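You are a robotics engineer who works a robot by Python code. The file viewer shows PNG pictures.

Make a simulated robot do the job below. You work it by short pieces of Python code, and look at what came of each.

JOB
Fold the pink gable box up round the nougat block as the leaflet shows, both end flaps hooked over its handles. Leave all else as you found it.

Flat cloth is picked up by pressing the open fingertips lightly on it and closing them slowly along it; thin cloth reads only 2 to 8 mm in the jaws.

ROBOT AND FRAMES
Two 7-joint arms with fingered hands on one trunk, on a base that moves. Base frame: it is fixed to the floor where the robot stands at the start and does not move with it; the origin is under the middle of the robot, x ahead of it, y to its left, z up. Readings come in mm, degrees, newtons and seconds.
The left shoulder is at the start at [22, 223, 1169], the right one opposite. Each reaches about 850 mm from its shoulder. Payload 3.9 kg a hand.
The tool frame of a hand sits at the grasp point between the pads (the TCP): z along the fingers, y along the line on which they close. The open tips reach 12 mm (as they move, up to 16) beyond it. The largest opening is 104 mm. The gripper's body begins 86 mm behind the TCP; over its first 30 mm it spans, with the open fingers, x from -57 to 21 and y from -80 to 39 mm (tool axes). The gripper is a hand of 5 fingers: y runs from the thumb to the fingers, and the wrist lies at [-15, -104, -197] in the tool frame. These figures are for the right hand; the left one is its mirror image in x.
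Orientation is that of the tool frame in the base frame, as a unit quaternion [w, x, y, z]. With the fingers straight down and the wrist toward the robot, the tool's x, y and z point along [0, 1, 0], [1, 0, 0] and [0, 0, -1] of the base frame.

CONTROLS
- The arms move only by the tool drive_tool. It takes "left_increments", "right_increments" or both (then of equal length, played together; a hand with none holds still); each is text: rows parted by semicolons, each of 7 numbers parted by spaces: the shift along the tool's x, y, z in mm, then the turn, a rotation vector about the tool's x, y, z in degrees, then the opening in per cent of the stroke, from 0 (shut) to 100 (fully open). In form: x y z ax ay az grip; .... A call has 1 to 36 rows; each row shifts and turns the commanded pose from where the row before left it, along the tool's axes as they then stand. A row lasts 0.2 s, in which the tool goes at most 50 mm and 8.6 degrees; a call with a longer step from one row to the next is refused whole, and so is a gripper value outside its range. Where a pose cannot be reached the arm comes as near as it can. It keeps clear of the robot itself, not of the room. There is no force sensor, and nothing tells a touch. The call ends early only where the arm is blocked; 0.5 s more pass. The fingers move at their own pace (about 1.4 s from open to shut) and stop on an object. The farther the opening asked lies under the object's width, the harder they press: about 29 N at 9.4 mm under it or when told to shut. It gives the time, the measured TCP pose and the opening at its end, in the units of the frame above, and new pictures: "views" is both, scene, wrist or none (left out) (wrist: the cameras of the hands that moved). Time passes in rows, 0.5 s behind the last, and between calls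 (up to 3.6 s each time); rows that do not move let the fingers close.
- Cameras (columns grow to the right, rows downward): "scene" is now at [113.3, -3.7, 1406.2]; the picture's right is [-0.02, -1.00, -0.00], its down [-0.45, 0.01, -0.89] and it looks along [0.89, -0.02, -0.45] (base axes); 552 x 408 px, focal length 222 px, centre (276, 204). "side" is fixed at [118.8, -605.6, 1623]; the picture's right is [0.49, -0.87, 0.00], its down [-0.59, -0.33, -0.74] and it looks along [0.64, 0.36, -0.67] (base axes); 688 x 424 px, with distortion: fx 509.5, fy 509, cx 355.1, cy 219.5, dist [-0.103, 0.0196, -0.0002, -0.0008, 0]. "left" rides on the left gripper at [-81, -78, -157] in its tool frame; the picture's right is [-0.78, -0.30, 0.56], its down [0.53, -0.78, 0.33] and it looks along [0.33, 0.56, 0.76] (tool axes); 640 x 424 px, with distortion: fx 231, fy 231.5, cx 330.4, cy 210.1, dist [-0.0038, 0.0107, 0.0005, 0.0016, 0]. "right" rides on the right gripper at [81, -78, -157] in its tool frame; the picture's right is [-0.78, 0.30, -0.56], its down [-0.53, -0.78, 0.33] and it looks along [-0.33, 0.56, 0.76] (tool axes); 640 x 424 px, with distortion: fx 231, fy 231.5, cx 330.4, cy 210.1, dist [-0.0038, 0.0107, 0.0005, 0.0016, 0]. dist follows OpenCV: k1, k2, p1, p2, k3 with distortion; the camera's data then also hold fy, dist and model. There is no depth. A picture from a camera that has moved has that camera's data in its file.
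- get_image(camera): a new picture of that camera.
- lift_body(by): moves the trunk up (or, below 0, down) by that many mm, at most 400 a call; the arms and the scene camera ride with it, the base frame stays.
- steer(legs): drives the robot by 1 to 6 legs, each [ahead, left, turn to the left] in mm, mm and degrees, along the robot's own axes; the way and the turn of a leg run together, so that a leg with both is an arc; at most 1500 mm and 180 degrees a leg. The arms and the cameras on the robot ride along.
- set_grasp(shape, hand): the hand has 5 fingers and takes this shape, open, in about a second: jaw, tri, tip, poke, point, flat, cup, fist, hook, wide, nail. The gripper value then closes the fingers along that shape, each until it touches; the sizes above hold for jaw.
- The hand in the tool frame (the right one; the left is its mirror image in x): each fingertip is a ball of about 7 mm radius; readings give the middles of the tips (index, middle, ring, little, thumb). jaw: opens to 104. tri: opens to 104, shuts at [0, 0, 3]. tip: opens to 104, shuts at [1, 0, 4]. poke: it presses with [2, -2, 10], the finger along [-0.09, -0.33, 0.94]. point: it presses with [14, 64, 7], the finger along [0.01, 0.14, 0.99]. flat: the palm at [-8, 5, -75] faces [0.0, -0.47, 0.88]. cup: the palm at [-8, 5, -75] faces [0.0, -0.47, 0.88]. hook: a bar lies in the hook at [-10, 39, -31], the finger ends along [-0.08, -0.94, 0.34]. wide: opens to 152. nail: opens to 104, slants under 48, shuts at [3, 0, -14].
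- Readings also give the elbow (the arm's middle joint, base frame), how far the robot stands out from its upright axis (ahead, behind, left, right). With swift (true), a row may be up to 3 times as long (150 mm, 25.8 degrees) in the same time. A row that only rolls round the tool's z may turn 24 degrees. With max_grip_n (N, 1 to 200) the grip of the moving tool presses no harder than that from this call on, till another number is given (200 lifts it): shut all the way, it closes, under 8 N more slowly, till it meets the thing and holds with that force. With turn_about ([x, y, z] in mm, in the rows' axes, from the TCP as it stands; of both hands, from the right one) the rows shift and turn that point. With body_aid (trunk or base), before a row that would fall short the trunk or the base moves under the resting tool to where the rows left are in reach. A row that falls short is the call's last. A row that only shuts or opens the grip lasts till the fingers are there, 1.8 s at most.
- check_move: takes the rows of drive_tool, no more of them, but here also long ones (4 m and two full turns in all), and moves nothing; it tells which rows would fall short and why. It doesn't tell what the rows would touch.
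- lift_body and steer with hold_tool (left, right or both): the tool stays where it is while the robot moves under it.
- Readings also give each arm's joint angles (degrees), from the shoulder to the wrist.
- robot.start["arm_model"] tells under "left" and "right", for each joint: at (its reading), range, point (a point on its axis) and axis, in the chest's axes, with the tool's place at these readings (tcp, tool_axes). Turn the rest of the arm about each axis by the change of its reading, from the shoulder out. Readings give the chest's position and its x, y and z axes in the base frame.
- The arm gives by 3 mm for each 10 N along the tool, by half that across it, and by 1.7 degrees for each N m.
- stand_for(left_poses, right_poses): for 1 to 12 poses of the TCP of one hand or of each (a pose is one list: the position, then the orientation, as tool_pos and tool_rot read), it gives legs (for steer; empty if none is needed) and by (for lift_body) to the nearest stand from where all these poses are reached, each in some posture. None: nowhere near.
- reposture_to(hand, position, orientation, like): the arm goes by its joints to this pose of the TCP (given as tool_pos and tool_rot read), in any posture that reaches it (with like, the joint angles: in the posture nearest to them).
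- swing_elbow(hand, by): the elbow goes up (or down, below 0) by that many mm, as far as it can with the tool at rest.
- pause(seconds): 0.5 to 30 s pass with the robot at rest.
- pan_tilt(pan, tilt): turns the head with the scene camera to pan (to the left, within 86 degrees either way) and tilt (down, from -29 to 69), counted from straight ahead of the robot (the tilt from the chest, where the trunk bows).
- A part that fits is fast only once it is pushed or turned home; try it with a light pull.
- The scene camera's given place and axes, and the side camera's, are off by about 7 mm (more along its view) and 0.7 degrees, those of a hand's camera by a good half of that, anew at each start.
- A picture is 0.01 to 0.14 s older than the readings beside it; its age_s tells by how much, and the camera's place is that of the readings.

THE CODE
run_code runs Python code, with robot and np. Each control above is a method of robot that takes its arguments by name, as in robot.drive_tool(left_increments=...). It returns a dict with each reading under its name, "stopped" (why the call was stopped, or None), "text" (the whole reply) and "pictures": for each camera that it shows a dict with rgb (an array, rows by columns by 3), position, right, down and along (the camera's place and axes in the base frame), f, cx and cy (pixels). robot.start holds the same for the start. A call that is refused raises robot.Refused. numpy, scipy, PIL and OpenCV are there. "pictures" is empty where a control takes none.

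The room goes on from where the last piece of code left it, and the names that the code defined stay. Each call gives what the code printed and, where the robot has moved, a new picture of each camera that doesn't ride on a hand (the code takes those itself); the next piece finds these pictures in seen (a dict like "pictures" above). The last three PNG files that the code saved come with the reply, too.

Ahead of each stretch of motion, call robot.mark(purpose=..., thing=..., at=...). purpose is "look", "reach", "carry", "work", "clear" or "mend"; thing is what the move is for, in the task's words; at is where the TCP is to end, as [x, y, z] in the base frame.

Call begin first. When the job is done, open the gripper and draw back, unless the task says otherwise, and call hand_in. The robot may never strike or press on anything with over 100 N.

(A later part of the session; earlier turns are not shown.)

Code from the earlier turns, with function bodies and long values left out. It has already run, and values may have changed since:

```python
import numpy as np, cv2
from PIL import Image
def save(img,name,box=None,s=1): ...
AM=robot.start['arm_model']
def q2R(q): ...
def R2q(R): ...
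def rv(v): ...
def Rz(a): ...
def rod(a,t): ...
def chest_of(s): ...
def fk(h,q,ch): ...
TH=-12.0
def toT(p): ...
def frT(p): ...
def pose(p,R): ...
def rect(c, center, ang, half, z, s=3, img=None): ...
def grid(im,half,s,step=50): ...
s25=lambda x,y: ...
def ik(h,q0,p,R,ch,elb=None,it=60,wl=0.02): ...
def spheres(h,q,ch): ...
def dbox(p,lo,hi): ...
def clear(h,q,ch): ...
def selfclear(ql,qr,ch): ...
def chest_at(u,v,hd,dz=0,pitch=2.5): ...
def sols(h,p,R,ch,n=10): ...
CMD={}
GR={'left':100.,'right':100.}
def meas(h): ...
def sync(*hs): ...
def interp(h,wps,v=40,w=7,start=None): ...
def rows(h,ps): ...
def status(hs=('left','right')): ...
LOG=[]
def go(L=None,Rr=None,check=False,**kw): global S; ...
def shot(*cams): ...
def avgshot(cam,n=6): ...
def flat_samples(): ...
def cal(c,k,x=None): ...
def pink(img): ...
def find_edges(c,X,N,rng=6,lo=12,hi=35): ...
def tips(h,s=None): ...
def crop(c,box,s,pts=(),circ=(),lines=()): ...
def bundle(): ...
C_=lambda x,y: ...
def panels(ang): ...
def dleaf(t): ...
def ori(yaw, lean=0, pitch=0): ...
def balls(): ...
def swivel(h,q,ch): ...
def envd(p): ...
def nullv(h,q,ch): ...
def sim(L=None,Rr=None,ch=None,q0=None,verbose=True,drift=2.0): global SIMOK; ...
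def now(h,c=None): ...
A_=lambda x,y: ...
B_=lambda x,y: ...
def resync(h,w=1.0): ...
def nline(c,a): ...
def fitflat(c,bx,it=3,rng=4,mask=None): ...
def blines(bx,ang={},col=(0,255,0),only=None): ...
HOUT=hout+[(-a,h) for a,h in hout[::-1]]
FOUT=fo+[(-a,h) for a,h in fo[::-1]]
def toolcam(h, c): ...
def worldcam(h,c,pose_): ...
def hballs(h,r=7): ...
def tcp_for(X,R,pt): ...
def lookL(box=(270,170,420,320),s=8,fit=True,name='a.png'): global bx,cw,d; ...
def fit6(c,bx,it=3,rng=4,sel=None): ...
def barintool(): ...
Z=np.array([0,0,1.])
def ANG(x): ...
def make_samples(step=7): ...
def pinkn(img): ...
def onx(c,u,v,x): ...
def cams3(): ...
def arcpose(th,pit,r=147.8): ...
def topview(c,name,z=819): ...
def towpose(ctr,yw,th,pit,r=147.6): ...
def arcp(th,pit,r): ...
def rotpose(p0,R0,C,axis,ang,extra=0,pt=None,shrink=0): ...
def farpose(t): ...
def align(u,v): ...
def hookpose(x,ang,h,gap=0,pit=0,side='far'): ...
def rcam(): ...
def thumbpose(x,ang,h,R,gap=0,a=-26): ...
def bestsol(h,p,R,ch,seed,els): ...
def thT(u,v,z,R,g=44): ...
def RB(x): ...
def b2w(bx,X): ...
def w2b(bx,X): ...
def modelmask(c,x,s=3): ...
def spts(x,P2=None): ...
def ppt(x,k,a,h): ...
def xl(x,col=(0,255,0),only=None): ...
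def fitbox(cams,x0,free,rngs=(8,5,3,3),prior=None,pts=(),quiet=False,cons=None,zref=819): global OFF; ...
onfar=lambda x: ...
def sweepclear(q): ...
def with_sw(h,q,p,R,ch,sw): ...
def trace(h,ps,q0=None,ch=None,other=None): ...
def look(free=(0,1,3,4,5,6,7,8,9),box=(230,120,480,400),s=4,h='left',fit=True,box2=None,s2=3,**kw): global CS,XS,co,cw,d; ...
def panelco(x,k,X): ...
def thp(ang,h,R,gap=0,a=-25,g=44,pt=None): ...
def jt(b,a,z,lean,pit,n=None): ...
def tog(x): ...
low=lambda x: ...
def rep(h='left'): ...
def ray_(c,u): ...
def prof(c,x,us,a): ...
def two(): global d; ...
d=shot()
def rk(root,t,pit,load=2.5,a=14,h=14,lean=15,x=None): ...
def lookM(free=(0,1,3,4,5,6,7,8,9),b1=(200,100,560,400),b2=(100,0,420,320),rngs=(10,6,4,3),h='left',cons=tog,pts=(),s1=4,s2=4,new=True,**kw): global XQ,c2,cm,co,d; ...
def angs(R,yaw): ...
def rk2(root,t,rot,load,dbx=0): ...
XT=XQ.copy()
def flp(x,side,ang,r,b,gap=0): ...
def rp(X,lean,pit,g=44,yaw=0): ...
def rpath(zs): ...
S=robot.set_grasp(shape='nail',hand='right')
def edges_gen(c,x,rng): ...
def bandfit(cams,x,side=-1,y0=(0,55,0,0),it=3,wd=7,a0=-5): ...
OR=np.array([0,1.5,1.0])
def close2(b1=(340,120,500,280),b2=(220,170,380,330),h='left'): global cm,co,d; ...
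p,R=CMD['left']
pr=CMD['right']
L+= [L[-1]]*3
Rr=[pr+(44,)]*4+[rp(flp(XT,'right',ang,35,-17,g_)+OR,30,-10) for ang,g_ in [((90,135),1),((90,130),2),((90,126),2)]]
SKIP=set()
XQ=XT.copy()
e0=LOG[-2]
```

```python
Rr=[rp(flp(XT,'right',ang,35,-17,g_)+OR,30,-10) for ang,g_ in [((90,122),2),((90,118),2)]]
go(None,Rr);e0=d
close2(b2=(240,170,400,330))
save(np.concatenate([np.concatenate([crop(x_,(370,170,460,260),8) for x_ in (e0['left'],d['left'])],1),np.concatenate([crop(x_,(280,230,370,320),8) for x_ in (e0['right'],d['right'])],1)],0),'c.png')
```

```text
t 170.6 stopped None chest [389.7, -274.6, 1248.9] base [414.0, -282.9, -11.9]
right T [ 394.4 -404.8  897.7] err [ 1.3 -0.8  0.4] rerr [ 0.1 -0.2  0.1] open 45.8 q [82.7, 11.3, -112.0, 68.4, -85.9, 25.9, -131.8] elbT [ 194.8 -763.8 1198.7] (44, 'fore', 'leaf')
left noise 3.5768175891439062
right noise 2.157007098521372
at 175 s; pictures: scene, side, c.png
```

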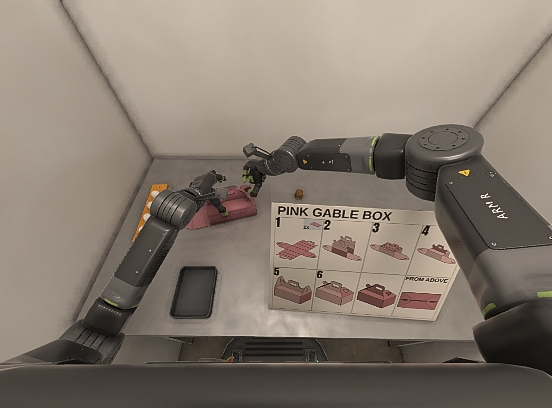

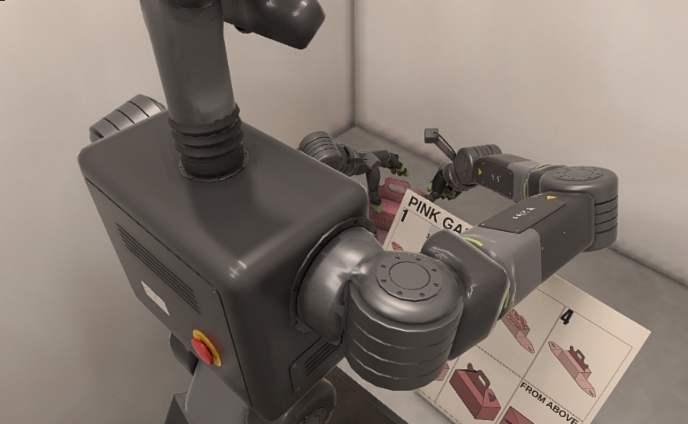

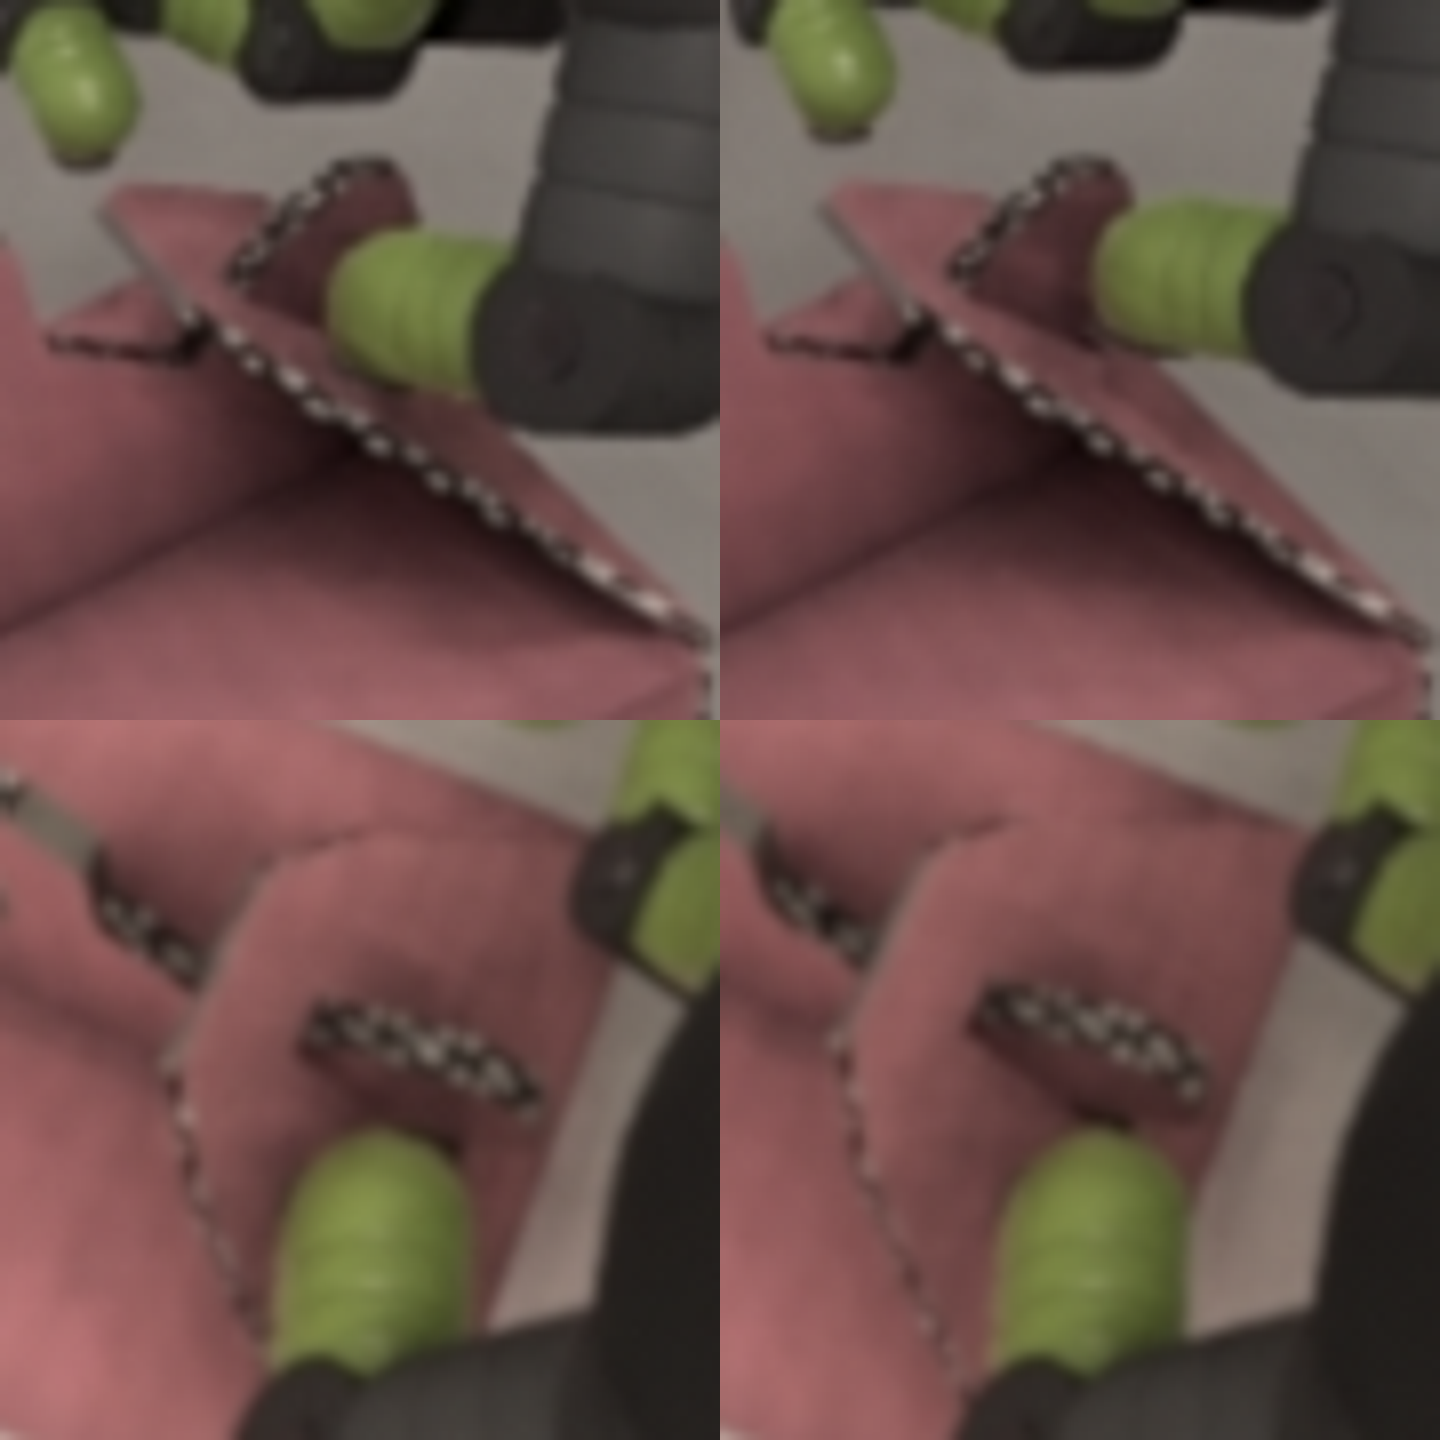

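```python
XB=XQ.copy();XB[14:]=0
XT=XB.copy();XT[:3]=frT([368,-376,819]);XT[3]=TH+20
THL=np.array([-1.2,-30.1,-14.2]);NP=np.array([1.5,0,-15.])
def lp(X,lean,pit,g=44,yaw=0):
    R=ori(XT[3]+yaw,lean,pit);return (X-R@THL,R,g)
def rpin(x,dz=0,lean=30,a=8,g=0,z=112.5):
    R=ori(x[3],-lean,0);return (b2w(x,[0,a,z+dz])-R@NP,R,g)
ch=chest_of(S)
print('right');qr=trace('right',[rpin(XB,30),rpin(XB),rpin(XT,55),rpin(XT,-5)],other=np.array([0,20,-20,120,0,-60,30.]))
print('left')
path=[lp(b2w(XT,[-13,169,125]),12,0),lp(b2w(XT,[-13,169,36]),12,0)]
for ang,lean,pit,yw in [((25,31),14,0,0),((45,51),20,4,0),((65,71),27,8,3),((82,88),33,12,6),((90,108),35,14,8),((90,140),35,15,8)]:
    path.append(lp(flp(XT,'left',ang,35,-14,.5),lean,pit,44,yw))
trace('left',path,other=qr)
```

```text
right
[ 361.2 -337.1  947.8] [  89.    6. -114.   82. -129.   29.  -79.] e 0.0 sw 109 elb [ 202. -734. 1235.] (23, 'wrist', 'leaf') (45, 'hand', 'hand')
[ 361.2 -337.1  917.8] [  85.    6. -115.   79. -133.   28.  -78.] e 0.0 sw 107 elb [ 201. -730. 1213.] (24, 'wrist', 'leaf') (35, 'hand', 'hand')
[ 363.1 -362.7  972.8] [  96.   10. -119.   85. -118.   22.  -88.] e 0.0 sw 116 elb [ 200. -754. 1272.] (40, 'wrist', 'leaf') (74, 'hand', 'hand')
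[ 363.1 -362.7  912.8] [  87.    8. -119.   80. -128.   20.  -85.] e 0.0 sw 112 elb [ 201. -747. 1224.] (33, 'fore', 'leaf') (53, 'hand', 'hand')
left
[ 326.9 -213.   929.9] [ 14.  34. -10. 116.  23. -84.  46.] e 0.0 sw 38 elb [-41. -90. 987.] (41, 'upper', 'lwall') (67, 'cam', 'cam')
[ 326.9 -213.   840.9] [  7.  31. -13. 107.  17. -70.  45.] e 0.0 sw 38 elb [ -73. -105.  970.] (31, 'hand', 'rack') (89, 'cam', 'cam')
[ 328.2 -219.6  840.6] [  6.  31. -12. 107.  18. -68.  45.] e 0.0 sw 38 elb [ -75. -108.  968.] (33, 'hand', 'rack') (88, 'cam', 'cam')
[ 335.3 -236.4  870.8] [  5.  29. -10. 112.  17. -66.  48.] e 0.0 sw 35 elb [ -81. -114.  963.] (60, 'hand', 'rack') (73, 'cam', 'cam')
[ 344.6 -259.3  893.4] [  4.  24.  -9. 115.  11. -63.  54.] e 0.0 sw 29 elb [ -88. -139.  950.] (86, 'hand', 'rack') (55, 'cam', 'cam')
[ 353.5 -282.   905. ] [  2.  18.  -9. 116.   2. -59.  59.] e 0.0 sw 22 elb [ -96. -174.  936.] (88, 'fore', 'tray') (38, 'cam', 'cam')
[ 360.2 -299.9  907.8] [  2.  13. -10. 115.  -5. -58.  62.] e 0.0 sw 15 elb [ -96. -203.  929.] (77, 'fore', 'tray') (21, 'cam', 'cam')
[ 366.5 -317.   901.4] [  2.  10. -12. 113. -10. -57.  63.] e 0.0 sw 12 elb [ -93. -220.  926.] (70, 'fore', 'tray') (9, 'cam', 'cam')
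at 175 s; pictures: none, as the robot has not moved
```

```python
def rpin(x,dz=0,lean=30,pit=0,a=8,g=0,z=112.5):
    R=ori(x[3],-lean,0);R=rv(-(Rz(x[3])@[0,1.,0])*pit)@R;return (b2w(x,[0,a,z+dz])-R@NP,R,g)
ql0=np.array([2,10,-12,113,-10,-57,63.])
for rl,rpi,a in [(30,0,8),(30,-10,8),(35,-10,8),(35,-10,2),(35,-15,5),(40,-5,5)]:
    q_=qr.copy();p,R,_=rpin(XT,-5,rl,rpi,a);q_,e=ik('right',q_,p,R,ch);o=[]
    for ll,lpi,yw in [(35,15,8),(35,25,0),(42,15,0),(42,25,5),(45,10,10)]:
        p,R,_=lp(flp(XT,'left',(90,140),35,-14,.5),ll,lpi,44,yw);q2,e2=ik('left',ql0,p,R,ch);o.append((selfclear(q2,q_,ch)[0],clear('left',q2,ch)[0]))
    print(rl,rpi,a,round(e),clear('right',q_,ch),np.round(q_),o)
```

```text
30 0 8 0 (33, 'fore', 'leaf') [  87.    8. -119.   80. -128.   20.  -85.] [(9, 70), (27, 71), (34, 77), (33, 66), (31, 71)]
30 -10 8 0 (56, 'wrist', 'leaf') [  95.    1. -130.   73.  -79.   16. -116.] [(30, 70), (52, 71), (50, 77), (57, 66), (46, 71)]
35 -10 8 0 (56, 'fore', 'leaf') [  92.    4. -127.   73.  -76.   14. -121.] [(38, 70), (59, 71), (61, 77), (64, 66), (57, 71)]
35 -10 2 0 (57, 'fore', 'leaf') [  92.    5. -127.   73.  -75.   14. -123.] [(42, 70), (62, 71), (66, 77), (68, 66), (62, 71)]
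35 -15 5 0 (59, 'fore', 'leaf') [  89.    5. -120.   69.  -70.   24. -130.] [(51, 70), (70, 71), (72, 77), (78, 66), (68, 71)]
40 -5 5 0 (48, 'fore', 'leaf') [  94.    4. -134.   76. -102.    0.  -91.] [(41, 70), (58, 71), (68, 77), (64, 66), (65, 71)]
at 175 s; pictures: none, as the robot has not moved
```

```python
print(NP, SKIP, S['left_fingertips'], S['right_fingertips'])
d=shot()
save(d['left']['rgb'],'a.png',None,2);save(d['right']['rgb'],'b.png',None,2)
save(np.concatenate([np.array(Image.fromarray(d['scene']['rgb']).resize((688,508))),d['side']['rgb']],0),'c.png',None,1.5)
```

```text
[  1.5   0.  -15. ] set() [[-6.4, 58.3, 2.6], [10.8, 57.4, 4.0], [27.6, 59.2, 0.3], [43.6, 57.0, -18.7], [0.4, -58.8, 1.8]] [[1.1, 30.5, -14.5], [-8.8, -4.5, -47.6], [-25.3, -7.0, -55.7], [-37.2, -7.6, -62.0], [1.1, -30.1, -15.4]]
at 178 s; pictures: a.png, b.png, c.png
```

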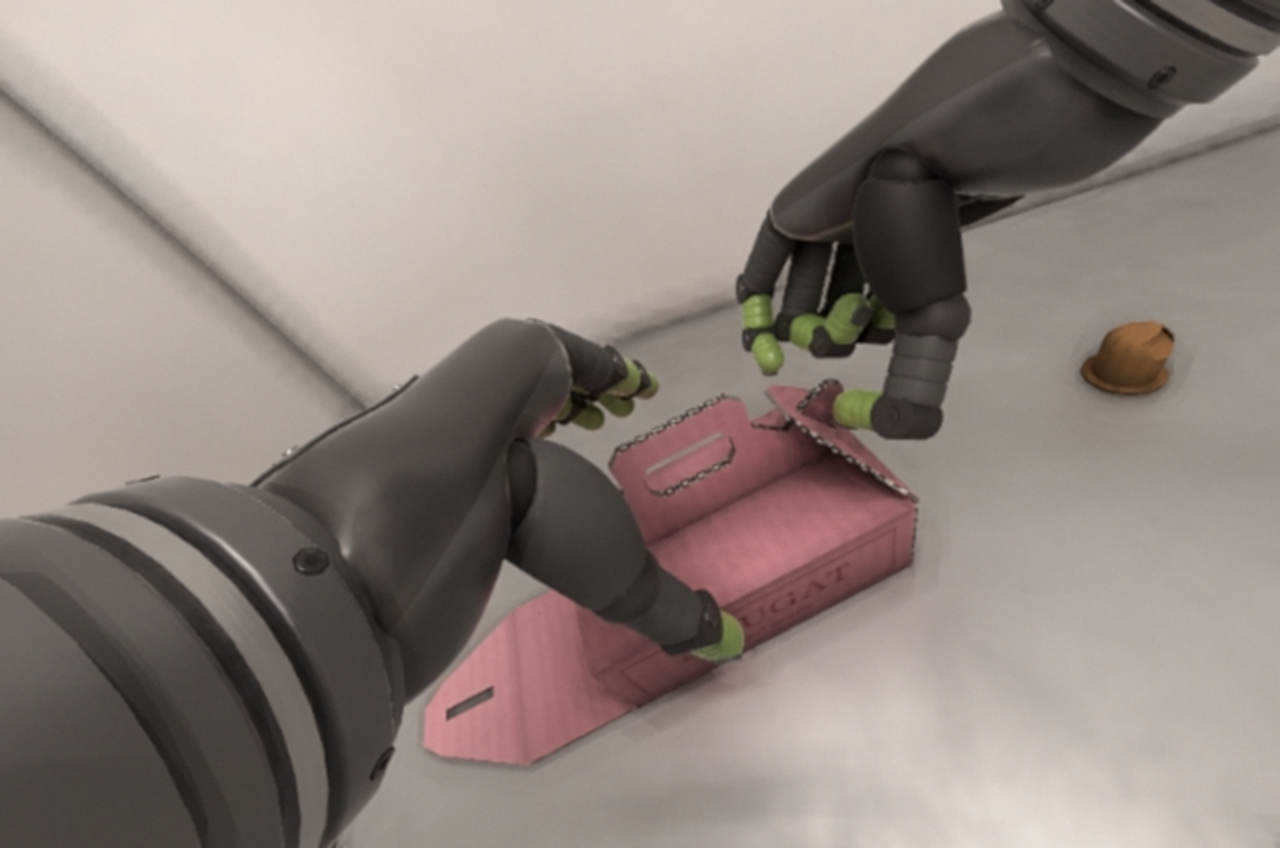

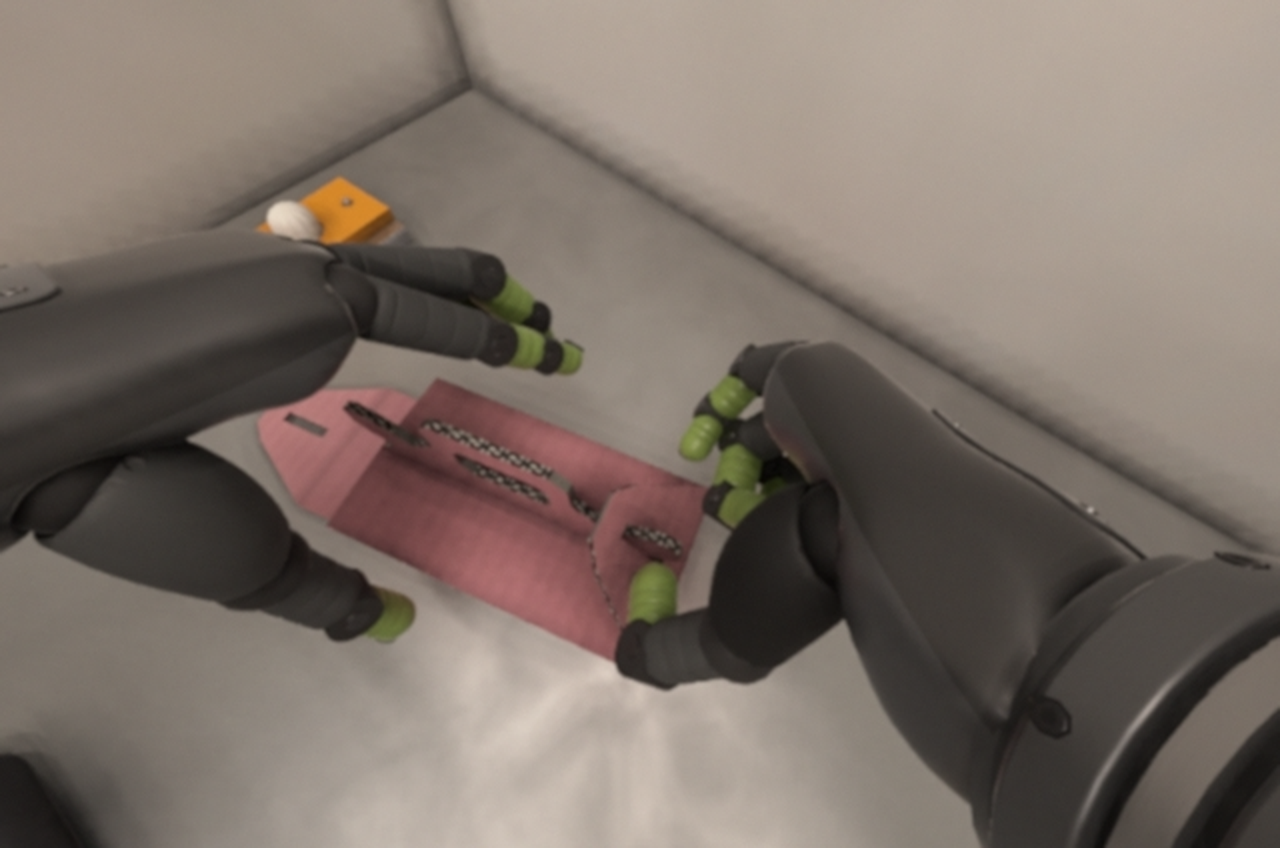

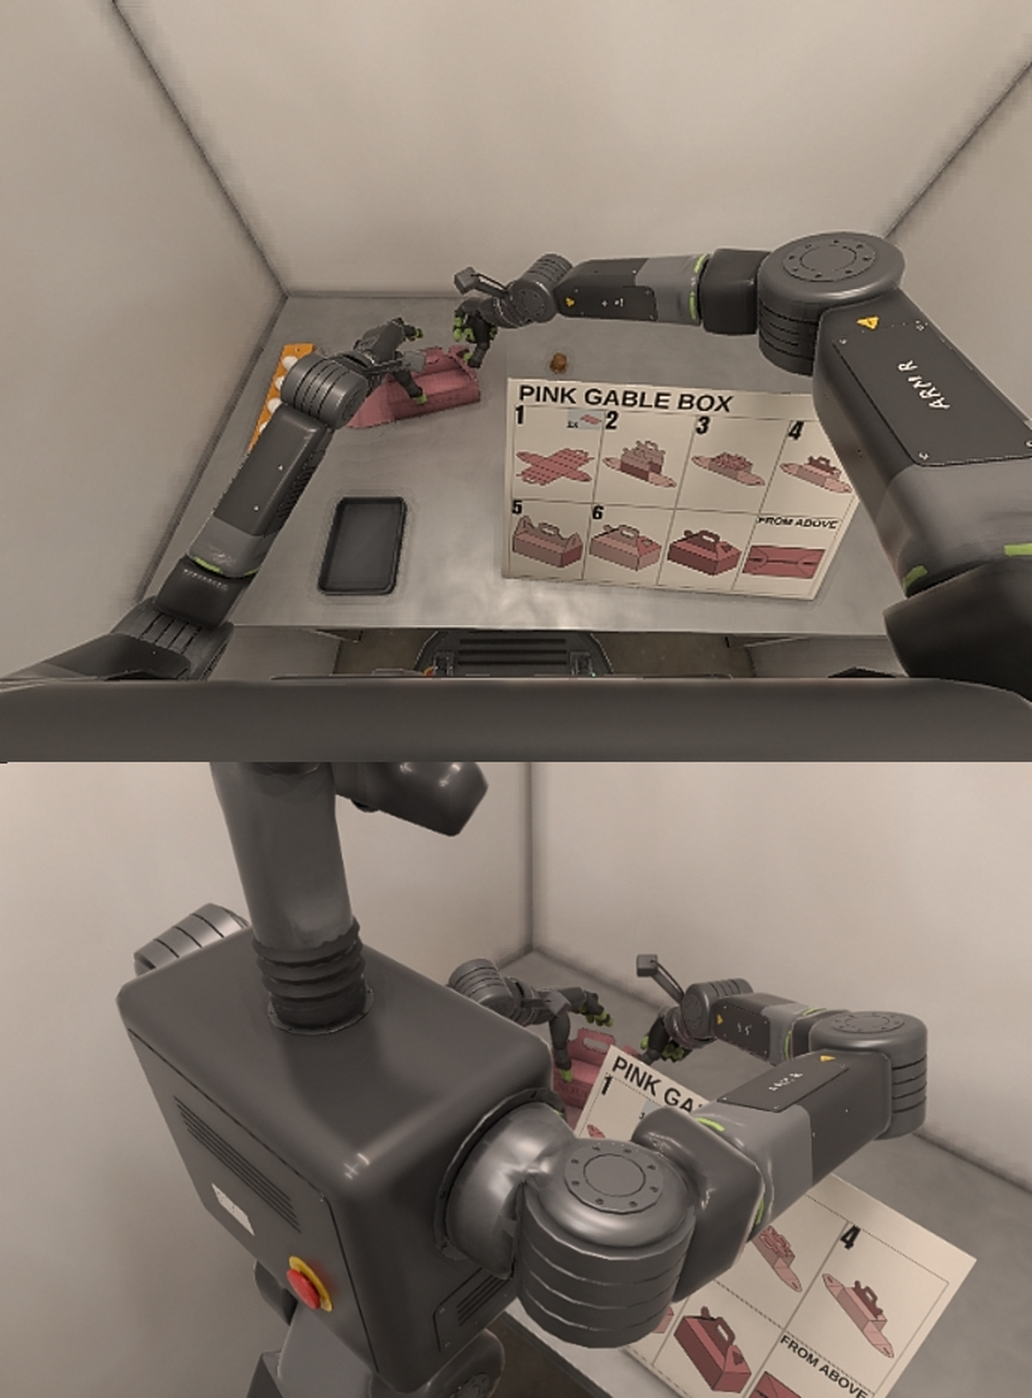

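```python
resync('left');resync('right')
pL,RL=CMD['left'];pR,RR=CMD['right']
stg=lp(b2w(XT,[-13,169,125]),12,0,100)
print('stg T',toT(stg[0]),'box',w2b(XQ,stg[0]))
L=interp('left',[(b2w(XQ,[-2,45,118]),None,100,1),(stg[0],stg[1],100,3)])
pp=rpin(XQ,0,35,-10,7,44)
print('pin box',w2b(XQ,pp[0]),'now',w2b(XQ,pR))
Rr=interp('right',[(pR+Rz(XQ[3])@[0,-2,10],None,44,1),(pR+Rz(XQ[3])@[-8,15,32],None,44,1),(pp[0]+Rz(XQ[3])@[0,-25,14],pp[1],44,1),(pp[0],pp[1],44,2)])
for p,R,g in Rr:
    print([np.round(w2b(XQ,p+R@np.array(t))) for t in S['right_fingertips']])
for p,R,g in L:
    print([np.round(w2b(XQ,p+R@np.array(t))) for t in S['left_fingertips']])
q=sim(L,Rr,drift=0);q=sim(L,Rr)
go(L,Rr,check=True)
print(HOUT,FOUT)
```

```text
stg T [ 326.9 -213.   929.9] box [  0.2 143.  110.9]
pin box [-2.3 14.4 99.6] now [ 13.  -59.9  78. ]
[array([ 46., -66.,  96.]), array([ 17., -93., 125.]), array([  16., -112.,  124.]), array([  16., -125.,  123.]), array([-14., -71., 106.])]
[array([ 38., -49., 118.]), array([  9., -76., 147.]), array([  8., -95., 146.]), array([   8., -108.,  145.]), array([-22., -54., 128.])]
[array([ 30., -18., 121.]), array([ -1., -45., 148.]), array([ -4., -63., 145.]), array([ -5., -77., 144.]), array([-30., -19., 132.])]
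[array([ 30.,  -6., 114.]), array([ -1., -33., 141.]), array([ -4., -51., 138.]), array([ -5., -64., 137.]), array([-30.,  -6., 125.])]
[array([ 30.,   7., 107.]), array([ -1., -20., 134.]), array([ -4., -38., 131.]), array([ -5., -52., 130.]), array([-30.,   6., 118.])]
[array([ 54.,  32., 131.]), array([ 56.,  48., 124.]), array([ 60.,  65., 122.]), array([ 57.,  87., 134.]), array([-58.,  51., 102.])]
[array([ 56.,  68., 124.]), array([ 57.,  84., 117.]), array([ 60., 101., 116.]), array([ 56., 122., 129.]), array([-59.,  80., 105.])]
[array([ 58., 104., 117.]), array([ 57., 121., 111.]), array([ 59., 138., 110.]), array([ 55., 158., 124.]), array([-59., 109., 107.])]
[array([ 59., 141., 110.]), array([ 57., 157., 105.]), array([ 57., 174., 105.]), array([ 53., 194., 120.]), array([-58., 138., 109.])]
 sim left min clear (37, 'upper', 'lwall') row 3 ikerr 0 q [ 14.1  34.8 -10.9 116.5  23.  -84.1  46.6] sw 39 elbT [-41.2 -86.6 989.9]
 sim right min clear (44, 'fore', 'leaf') row 4 ikerr 0 q [  87.3    4.2 -117.2   73.4 -100.9   22.5  -99.4] sw 112 elbT [ 202.1 -722.7 1223.9]
 sim self (53, 'cam', 'cam', 4)
 sim left min clear (8, 'upper', 'lwall') row 3 ikerr 0 q [ 16.2  41.6 -17.1 116.5  26.2 -81.   53.5] sw 47 elbT [ -38.2  -57.5 1014.4]
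 sim right min clear (44, 'fore', 'leaf') row 4 ikerr 0 q [  87.3    4.2 -117.2   73.4 -100.9   22.5  -99.4] sw 112 elbT [ 202.1 -722.7 1223.9]
 sim self (53, 'cam', 'cam', 4)
every row is in reach
left fingertips at the last pose, as now bent (base frame): [[987.0, -99.0, 929.0], [985.0, -83.0, 924.0], [985.0, -65.0, 924.0], [979.0, -47.0, 940.0], [871.0, -109.0, 929.0]]
right fingertips at the last pose, as now bent (base frame): [[966.0, -235.0, 925.0], [938.0, -264.0, 952.0], [936.0, -282.0, 950.0], [935.0, -296.0, 949.0], [906.0, -240.0, 937.0]]
[(70, 0), (68.7, 6), (60, 14.3), (67, 20.5), (71.5, 26), (73.3, 31), (73, 36), (70.5, 40), (65.5, 41.5), (58, 39), (50.5, 34), (43.6, 27.4), (29.7, 39), (29.7, 54), (23.5, 60.3), (-23.5, 60.3), (-29.7, 54), (-29.7, 39), (-43.6, 27.4), (-50.5, 34), (-58, 39), (-65.5, 41.5), (-70.5, 40), (-73, 36), (-73.3, 31), (-71.5, 26), (-67, 20.5), (-60, 14.3), (-68.7, 6), (-70, 0)] [(41.3, 0), (18.5, 46), (9.5, 56.3), (-9.5, 56.3), (-18.5, 46), (-41.3, 0)]
at 182 s; pictures: scene, side
```

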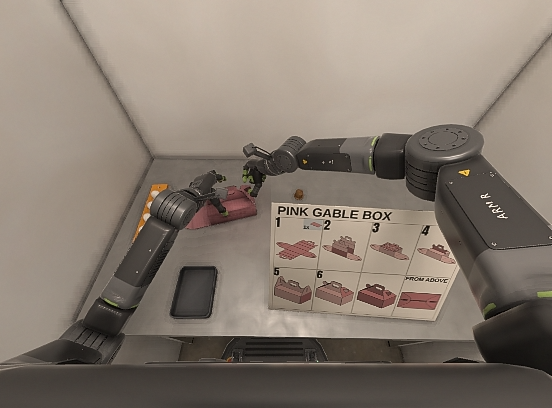

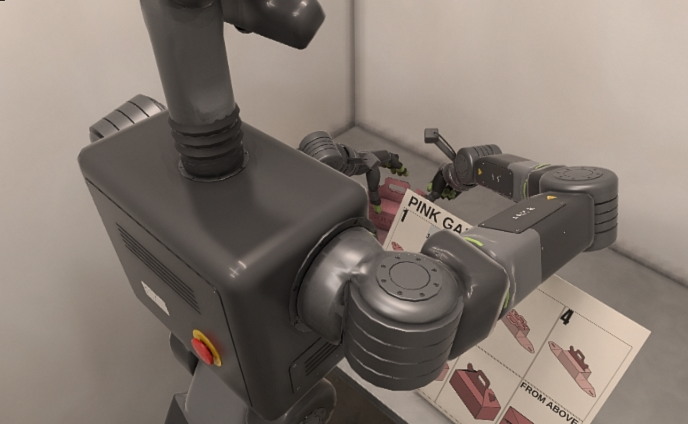

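```python
lt=None
for dd in LOG[-75:]:
    s=dd['S']
    try:
        ch=chest_of(s);ql=np.array(s['left_joint angles'])
    except Exception as e: continue
    key=tuple(np.round(ql))
    if key==lt: continue
    lt=key
    print(s['t'],toT(np.array(s['left_tool_pos'])),np.round(ql),'sw',round(swivel('left',ql,ch),1),'elb',toT(np.array(s['left_elbow'])),'ch',toT(np.array(s['chest position'])))
print(AM['left']['range'])
```

```text
9.0 [ 122.5 -145.8  980. ] [  26.   12.  -17.  119.    4. -106.   20.] sw 18.7 elb [-171.3  -40.6  970.4] ch [-368.4 -326.2 1248. ]
14.0 [ 101.6 -141.9  922.2] [ 10.  28.   8. 114.  19. -88.   2.] sw 27.3 elb [-264.1 -148.5  967.8] ch [-368.9 -527.2 1248.4]
20.1 [ 93.7 -99.8 859.8] [  4.  28.  10. 104.  20. -76.  -2.] sw 30.8 elb [-289.1 -145.5  965.8] ch [-372.4 -530.2 1248.7]
23.8 [ 94.7 -95.9 896.6] [  5.  30.  12. 109.  22. -80.  -1.] sw 31.1 elb [-288.4 -134.   970.1] ch [-369.9 -527.3 1248.6]
25.2 [ 50.  -93.1 841.8] [ -7.  27.  16. 111.  21. -71.  -2.] sw 33.9 elb [-344.4 -149.3  961.1] ch [-370.4 -527.5 1248.6]
30.7 [ 146.8 -231.6  932. ] [ 20.  25.  -5. 110.  22. -88.  -4.] sw 26.3 elb [-212.7 -168.5  974.4] ch [-369.5 -527.5 1248.3]
33.0 [ 350.7 -196.   933.6] [ 20.  25.  -5. 110.  22. -87.  -4.] sw 26.3 elb [  -8.7 -135.9  977.7] ch [-164.1 -493.6 1248.9]
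35.5 [ 412.6 -327.9  854.7] [ 26.  13. -20.  90.  17. -71.  -9.] sw 21.8 elb [  29.1 -204.1  969.6] ch [-163.7 -493.5 1249.9]
41.4 [ 242.4 -246.9  888.2] [ -1.  27.   0. 124.  36. -82.  -7.] sw 31.2 elb [-114.  -120.5  955.4] ch [-166.3 -493.3 1247.4]
43.2 [ 243.4 -246.   847.2] [ -4.  25.  -1. 119.  34. -75. -11.] sw 30.7 elb [-130.1 -135.4  950.4] ch [-166.3 -493.3 1247.5]
44.4 [ 246.6 -244.1  811.9] [ -6.  24.  -2. 114.  33. -69. -14.] sw 31.1 elb [-134.9 -135.1  949.4] ch [-166.7 -493.6 1247.6]
45.2 [ 246.8 -244.1  811.5] [ -6.  24.  -2. 114.  33. -68. -14.] sw 31.2 elb [-134.9 -135.1  949.4] ch [-165.3 -493.7 1248.3]
46.6 [ 247.3 -244.5  812.6] [ -5.  24.  -2. 114.  33. -69. -14.] sw 31.0 elb [-138.  -138.8  947.5] ch [-165.7 -494.6 1248.9]
48.1 [ 249.4 -243.6  836.9] [ -4.  25.  -1. 116.  34. -73. -12.] sw 31.2 elb [-126.5 -130.   950.5] ch [-166.8 -493.1 1248.6]
49.5 [ 248.2 -244.   812.1] [ -5.  25.  -2. 113.  34. -68. -14.] sw 31.8 elb [-134.7 -136.9  951.5] ch [-165.6 -493.3 1248. ]
52.2 [ 248.3 -243.9  819.9] [ -5.  24.  -2. 114.  34. -70. -14.] sw 30.9 elb [-134.5 -138.8  949.9] ch [-165.5 -494.9 1248.6]
53.8 [ 251.5 -245.5  847.8] [  6.  25.  -7. 113.  32. -89.  -7.] sw 29.9 elb [ -76.  -130.   955.2] ch [-164.6 -494.2 1248.8]
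56.3 [ 235.4 -338.8  868.9] [  15.   13.  -20.  115.   11. -110.   29.] sw 18.5 elb [ -27.  -206.5  943.4] ch [-164.6 -494.7 1248.6]
58.5 [ 148.  -336.7  863.2] [   0.   18.  -22.  132.   10. -108.   28.] sw 20.4 elb [-108.7 -174.6  936.6] ch [-165.5 -494.  1249.5]
60.3 [ 172.6 -336.   908. ] [  24.   30.  -35.  124.   39. -115.   48.] sw 40.9 elb [   8.  -113.1  993.9] ch [-164.2 -494.8 1248.9]
63.3 [ 523.3 -349.4  837.6] [ 53.  11. -45.  48.  25. -56.  26.] sw 43.3 elb [ 140.9 -224.2 1061.2] ch [-163.7 -494.2 1249.8]
64.3 [ 524.7 -347.7  813. ] [ 53.   9. -45.  43.  25. -51.  25.] sw 42.9 elb [ 139.1 -230.2 1059.9] ch [-164.1 -494.2 1249.8]
68.0 [ 521.8 -347.3  843.6] [ 45.  17. -46.  63.  13. -48.  38.] sw 45.5 elb [ 108.1 -191.7 1032.5] ch [-163.6 -493.4 1249.3]
70.7 [ 493.1 -347.3  911. ] [ 23.  17. -33.  85. -38. -30.  65.] sw 31.9 elb [   9.6 -184.8  964.3] ch [-164.4 -494.4 1250.1]
72.6 [ 452.1 -344.3  947.8] [  11.   14.  -26.   88. -102.  -26.  116.] sw 23.5 elb [ -45.6 -202.2  937.7] ch [-164.7 -494.3 1249.6]
74.9 [ 428.4 -345.2  969.7] [  6.  12. -20. 101. -62. -21.  72.] sw 16.7 elb [ -73.6 -211.5  936.4] ch [-164.9 -494.4 1250.1]
76.5 [ 428.3 -344.3  969.1] [  6.  11. -20. 101. -63. -20.  72.] sw 16.4 elb [ -71.  -214.3  931.8] ch [-164.7 -494.3 1249.2]
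80.5 [ 467.9 -369.   831.8] [ 48.  25. -54.  66.  50. -45.  21.] sw 57.2 elb [ 104.7 -148.7 1051.6] ch [-164.  -493.6 1247.2]
84.2 [ 357.3 -362.2  924. ] [ 24.  18. -17. 105.  31. -80.  16.] sw 24.4 elb [  19.7 -172.5  968.1] ch [-164.5 -494.3 1248.3]
86.2 [ 295.3 -363.8  897. ] [ 12.  21. -17. 116.  28. -78.  19.] sw 25.8 elb [ -48.3 -161.5  953.6] ch [-164.7 -494.1 1248.3]
87.9 [ 393.3 -364.1  923.1] [ 29.  17. -18.  97.  32. -78.  14.] sw 24.1 elb [  41.8 -181.8  979.1] ch [-164.5 -494.6 1248.9]
91.7 [ 212.1 -356.3  962. ] [  3.  24. -25. 144.   3. -90.  38.] sw 26.8 elb [ -93.4 -145.4  948.9] ch [-164.7 -494.5 1249.5]
94.2 [ 148.8 -361.   838.3] [-25.  27. -29. 134. -22. -54.  49.] sw 18.5 elb [-240.  -133.8  974.1] ch [-166.5 -494.7 1248.8]
95.9 [ 197.5 -365.9  885.3] [-11.  25. -28. 136.  -9. -70.  42.] sw 23.6 elb [-168.  -139.5  954.7] ch [-166.  -494.9 1248.8]
102.3 [ 197.7 -365.7  885.3] [-10.  26. -28. 137.  -9. -70.  42.] sw 24.1 elb [-164.2 -139.5  952. ] ch [-164.9 -494.1 1245.8]
105.0 [ 197.6 -365.5  885.1] [-11.  26. -28. 136.  -9. -70.  43.] sw 24.0 elb [-165.2 -136.7  952. ] ch [-165.8 -493.8 1249.8]
107.9 [ 312.1 -367.9  952.5] [ 11.  19. -26. 127.  -1. -76.  37.] sw 24.5 elb [ -53.1 -170.6  947.9] ch [-165.5 -494.2 1249.9]
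108.8 [ 312.2 -368.   952.4] [ 11.  19. -26. 127.  -0. -76.  37.] sw 24.6 elb [ -53.1 -170.6  947.9] ch [-165.7 -494.2 1249.9]
111.6 [ 362.7 -364.3  936.7] [ 22.  18. -23. 112.  14. -80.  33.] sw 26.2 elb [   7.1 -174.4  963.7] ch [-164.8 -493.4 1248.6]
119.4 [ 329.7 -329.1  922.4] [ 18.  23. -17. 113.  27. -82.  30.] sw 28.5 elb [ -13.1 -149.4  968.1] ch [-165.3 -493.2 1248.6]
122.6 [ 332.3 -329.4  923.4] [ 18.  23. -17. 113.  26. -83.  30.] sw 28.5 elb [ -15.  -144.8  971.1] ch [-164.6 -492.8 1248.7]
124.4 [ 330.7 -330.6  918.6] [ 14.  23. -16. 116.  22. -75.  31.] sw 28.2 elb [ -36.6 -146.   958.9] ch [-167.6 -492.9 1248.1]
125.4 [ 330.8 -329.8  917.8] [ 13.  23. -16. 116.  22. -74.  31.] sw 28.4 elb [ -38.4 -143.8  956.2] ch [-165.9 -493.6 1247.7]
126.5 [ 330.  -325.6  915.4] [ 12.  23. -16. 116.  22. -74.  31.] sw 28.5 elb [ -41.4 -146.8  955.4] ch [-166.4 -491.6 1248.9]
128.2 [ 336.2 -327.   916.6] [  33.   19.  -18.   95.   35. -102.   31.] sw 26.2 elb [  58.4 -173.   993.8] ch [-166.4 -492.7 1248.9]
129.7 [ 327.3 -328.9  916.5] [  31.   19.  -18.   98.   35. -102.   32.] sw 26.3 elb [  51.5 -168.6  994.2] ch [-164.6 -492.1 1249.1]
131.3 [ 316.6 -329.5  909.3] [  32.   18.  -18.   94.   36. -106.   35.] sw 25.4 elb [  58.3 -173.4  997.1] ch [-166.  -493.8 1249.6]
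133.9 [ 299.  -330.3  914.1] [-14.  13. -15. 124. -23. -37.  47.] sw 12.7 elb [-185.  -203.1  931.4] ch [-165.8 -493.6 1249.9]
135.5 [ 301.7 -331.   909.1] [-15.  12. -15. 121. -31. -31.  52.] sw 11.5 elb [-190.4 -208.3  932.5] ch [-168.3 -493.1 1248.7]
137.0 [ 306.7 -329.2  900.2] [-14.  13. -16. 118. -38. -27.  60.] sw 12.9 elb [-186.1 -204.2  933.9] ch [-166.  -495.  1249.2]
139.0 [ 310.9 -326.3  877.8] [  0.  23. -21. 119.  -2. -60.  52.] sw 28.2 elb [-108.5 -149.5  947.2] ch [-165.8 -495.3 1249.2]
143.0 [ 362.7 -335.9  968.7] [ 17.  22. -20. 120.   9. -75.  48.] sw 28.2 elb [ -18.3 -153.6  961.6] ch [-163.8 -494.3 1248.6]
146.4 [ 350.5 -343.   969.8] [ 17.  24. -20. 121.  13. -75.  46.] sw 29.5 elb [ -26.4 -144.5  961.4] ch [-164.1 -494.3 1247.5]
149.1 [ 363.2 -339.1  888.3] [ 11.  23. -22. 111.   9. -59.  44.] sw 29.5 elb [ -53.5 -151.4  953. ] ch [-165.9 -493.3 1247.5]
150.2 [ 361.3 -339.3  892.4] [ 11.  22. -21. 111.   8. -60.  45.] sw 29.2 elb [ -53.5 -151.4  953. ] ch [-166.  -492.9 1247.5]
151.3 [ 359.7 -339.7  891. ] [ 10.  23. -22. 111.   8. -60.  45.] sw 29.6 elb [ -50.  -152.5  954.4] ch [-165.  -493.3 1248.9]
153.9 [ 359.8 -339.2  891.4] [ 11.  23. -22. 111.   8. -60.  45.] sw 29.6 elb [ -50.  -152.5  954.4] ch [-165.1 -493.  1248.9]
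155.5 [ 357.8 -337.7  895.3] [ 11.  23. -22. 112.   9. -61.  45.] sw 29.6 elb [ -52.6 -149.8  951.8] ch [-163.8 -494.4 1248.9]
157.7 [ 358.8 -339.4  908.2] [ 12.  23. -21. 113.  10. -62.  45.] sw 29.6 elb [ -46.9 -150.8  957.2] ch [-164.1 -494.3 1248.9]
[[-66.0, 170.0], [-23.0, 147.0], [-147.0, 147.0], [2.0, 144.0], [-164.0, 164.0], [-115.0, 115.0], [-172.0, 172.0]]
at 182 s; pictures: none, as the robot has not moved
```

```python
stg=lp(b2w(XT,[-13,165,120]),10,4,100)
ps=[stg,lp(b2w(XT,[-13,169,36]),12,0)]
for ang,le,pi in [((25,31),15,3),((45,51),20,6),((65,71),25,10),((82,88),30,15),((90,108),35,18),((90,140),40,22)]:
    ps.append(lp(flp(XT,'left',ang,35,-14,.5),le,pi,44))
qr=ik('right',S['right_joint angles'],*rpin(XT,0,35,-10,7)[:2],chest_of(S))[0]
trace('left',ps,other=qr)
trace('right',[rpin(XQ,0,35,-10,7),rpin(XT,55,35,-10,7),rpin(XT,0,35,-10,7)])
```

```text
[ 328.8 -215.6  926.9] [ 12.  33. -12. 118.  16. -83.  46.] e 0.0 sw 37 elb [-47. -97. 981.] (48, 'upper', 'lwall') (73, 'cam', 'cam')
[ 326.9 -213.   840.9] [  7.  31. -12. 107.  17. -70.  45.] e 0.0 sw 38 elb [ -73. -106.  970.] (31, 'hand', 'rack') (110, 'cam', 'cam')
[ 328.8 -219.2  842.2] [  4.  30. -11. 108.  15. -65.  46.] e 0.0 sw 37 elb [ -85. -110.  965.] (34, 'hand', 'rack') (113, 'cam', 'cam')
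[ 335.5 -235.9  871.8] [  4.  29. -10. 112.  15. -64.  49.] e 0.0 sw 35 elb [ -86. -117.  961.] (61, 'hand', 'rack') (96, 'cam', 'cam')
[ 345.1 -260.   894.3] [  4.  25. -10. 115.  11. -62.  52.] e 0.0 sw 30 elb [ -87. -135.  952.] (87, 'upper', 'lwall') (79, 'cam', 'cam')
[ 354.5 -284.   906.3] [  2.  20. -10. 116.   4. -57.  55.] e 0.0 sw 24 elb [ -94. -162.  941.] (94, 'fore', 'tray') (67, 'cam', 'cam')
[ 361.6 -302.8  909.7] [  1.  16. -10. 115.   0. -52.  58.] e 0.0 sw 19 elb [-101. -185.  933.] (81, 'fore', 'tray') (63, 'cam', 'cam')
[ 367.8 -319.2  904.7] [ -1.  10. -10. 112.  -6. -44.  61.] e 0.0 sw 13 elb [-113. -215.  926.] (70, 'fore', 'tray') (66, 'cam', 'cam')
[ 359.  -337.6  918.6] [  88.    4. -118.   73. -100.   22.  -99.] e 0.0 sw 112 elb [ 202. -721. 1226.] (45, 'fore', 'leaf') (15, 'hand', 'hand')
[ 360.9 -363.3  973.6] [  93.   10. -115.   78.  -85.   25. -117.] e 0.0 sw 112 elb [ 201. -754. 1259.] (71, 'wrist', 'leaf') (48, 'hand', 'hand')
[ 360.9 -363.3  918.6] [  88.    8. -117.   74.  -87.   21. -118.] e 0.0 sw 112 elb [ 201. -743. 1225.] (51, 'fore', 'leaf') (38, 'hand', 'hand')
at 182 s; pictures: none, as the robot has not moved
```

```python
pL,RL=CMD['left'];pR,RR=CMD['right']
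L=interp('left',[(b2w(XQ,[-2,35,108]),None,100,1),(stg[0],stg[1],100,5)])
Rr=interp('right',[(pR+Rz(XQ[3])@[0,-3,8],None,44,1),(pR+Rz(XQ[3])@[-6,8,28],None,44,1),(pp[0]+Rz(XQ[3])@[0,-25,14],pp[1],44,2),(pp[0],pp[1],44,2)])
q=sim(L,Rr,drift=0)
robot.mark(purpose='reach',thing='handle bar (right hand) and left end flap (left hand) of the gable box',at=[float(x) for x in pp[0]])
go(L,Rr)
S=robot.set_grasp(shape='nail',hand='left');GR['left']=100
status();print(S['left_fingertips'],S['right_fingertips'])
d=shot()
save(d['left']['rgb'],'a.png',None,2);save(d['right']['rgb'],'b.png',None,2)
```

```text
sim left min clear (45, 'upper', 'lwall') row 5 ikerr 0 q [ 12.6  33.2 -12.2 118.   16.3 -82.7  47. ] sw 38 elbT [-46.9 -94.5 982.8]
 sim right min clear (44, 'fore', 'leaf') row 5 ikerr 0 q [  87.2    4.3 -116.9   73.4 -101.1   22.7  -99.6] sw 111 elbT [ 202.  -723.2 1222.8]
 sim self (47, 'cam', 'cam', 5)
t 183.9 stopped None chest [388.8, -272.5, 1250.8] base [414.0, -282.9, -11.9]
left T [ 329.3 -216.3  926.2] err [ 0.3 -0.7 -0.7] rerr [0.  0.2 0. ] open 95.7 q [12.5, 32.7, -12.0, 117.8, 16.0, -82.9, 46.6] elbT [-47.8 -98.1 983. ] (46, 'upper', 'lwall')
right T [ 358.1 -337.1  919.7] err [-0.8  0.7  1.1] rerr [ 0.   0.1 -0. ] open 45.8 q [87.3, 4.3, -117.2, 73.5, -101.0, 22.6, -99.5] elbT [ 201.  -722.2 1228.9] (44, 'fore', 'leaf')
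t 185.3 stopped None chest [388.6, -272.4, 1250.8] base [414.0, -282.9, -11.9]
left T [ 329.  -215.9  926.5] err [ 0.1 -0.3 -0.4] rerr [0.1 0.1 0. ] open 96.1 q [12.3, 32.7, -11.9, 117.9, 16.0, -82.7, 46.7] elbT [-49.5 -96.9 984.3] (46, 'upper', 'lwall')
right T [ 358.1 -337.4  919.9] err [-0.9  0.4  1.3] rerr [ 0.   0.1 -0. ] open 45.8 q [87.3, 4.3, -117.2, 73.5, -100.9, 22.7, -99.7] elbT [ 201.  -722.2 1228.9] (44, 'fore', 'leaf')
[[-0.3, 56.4, 3.1], [9.2, -2.5, -41.9], [24.8, -6.2, -51.9], [37.4, -9.1, -56.5], [0.3, -59.7, 0.6]] [[1.1, 30.5, -14.5], [-8.8, -4.5, -47.6], [-25.2, -8.2, -54.9], [-37.2, -7.6, -62.0], [1.1, -30.1, -15.4]]
at 187 s; pictures: scene, side, a.png, b.png
```

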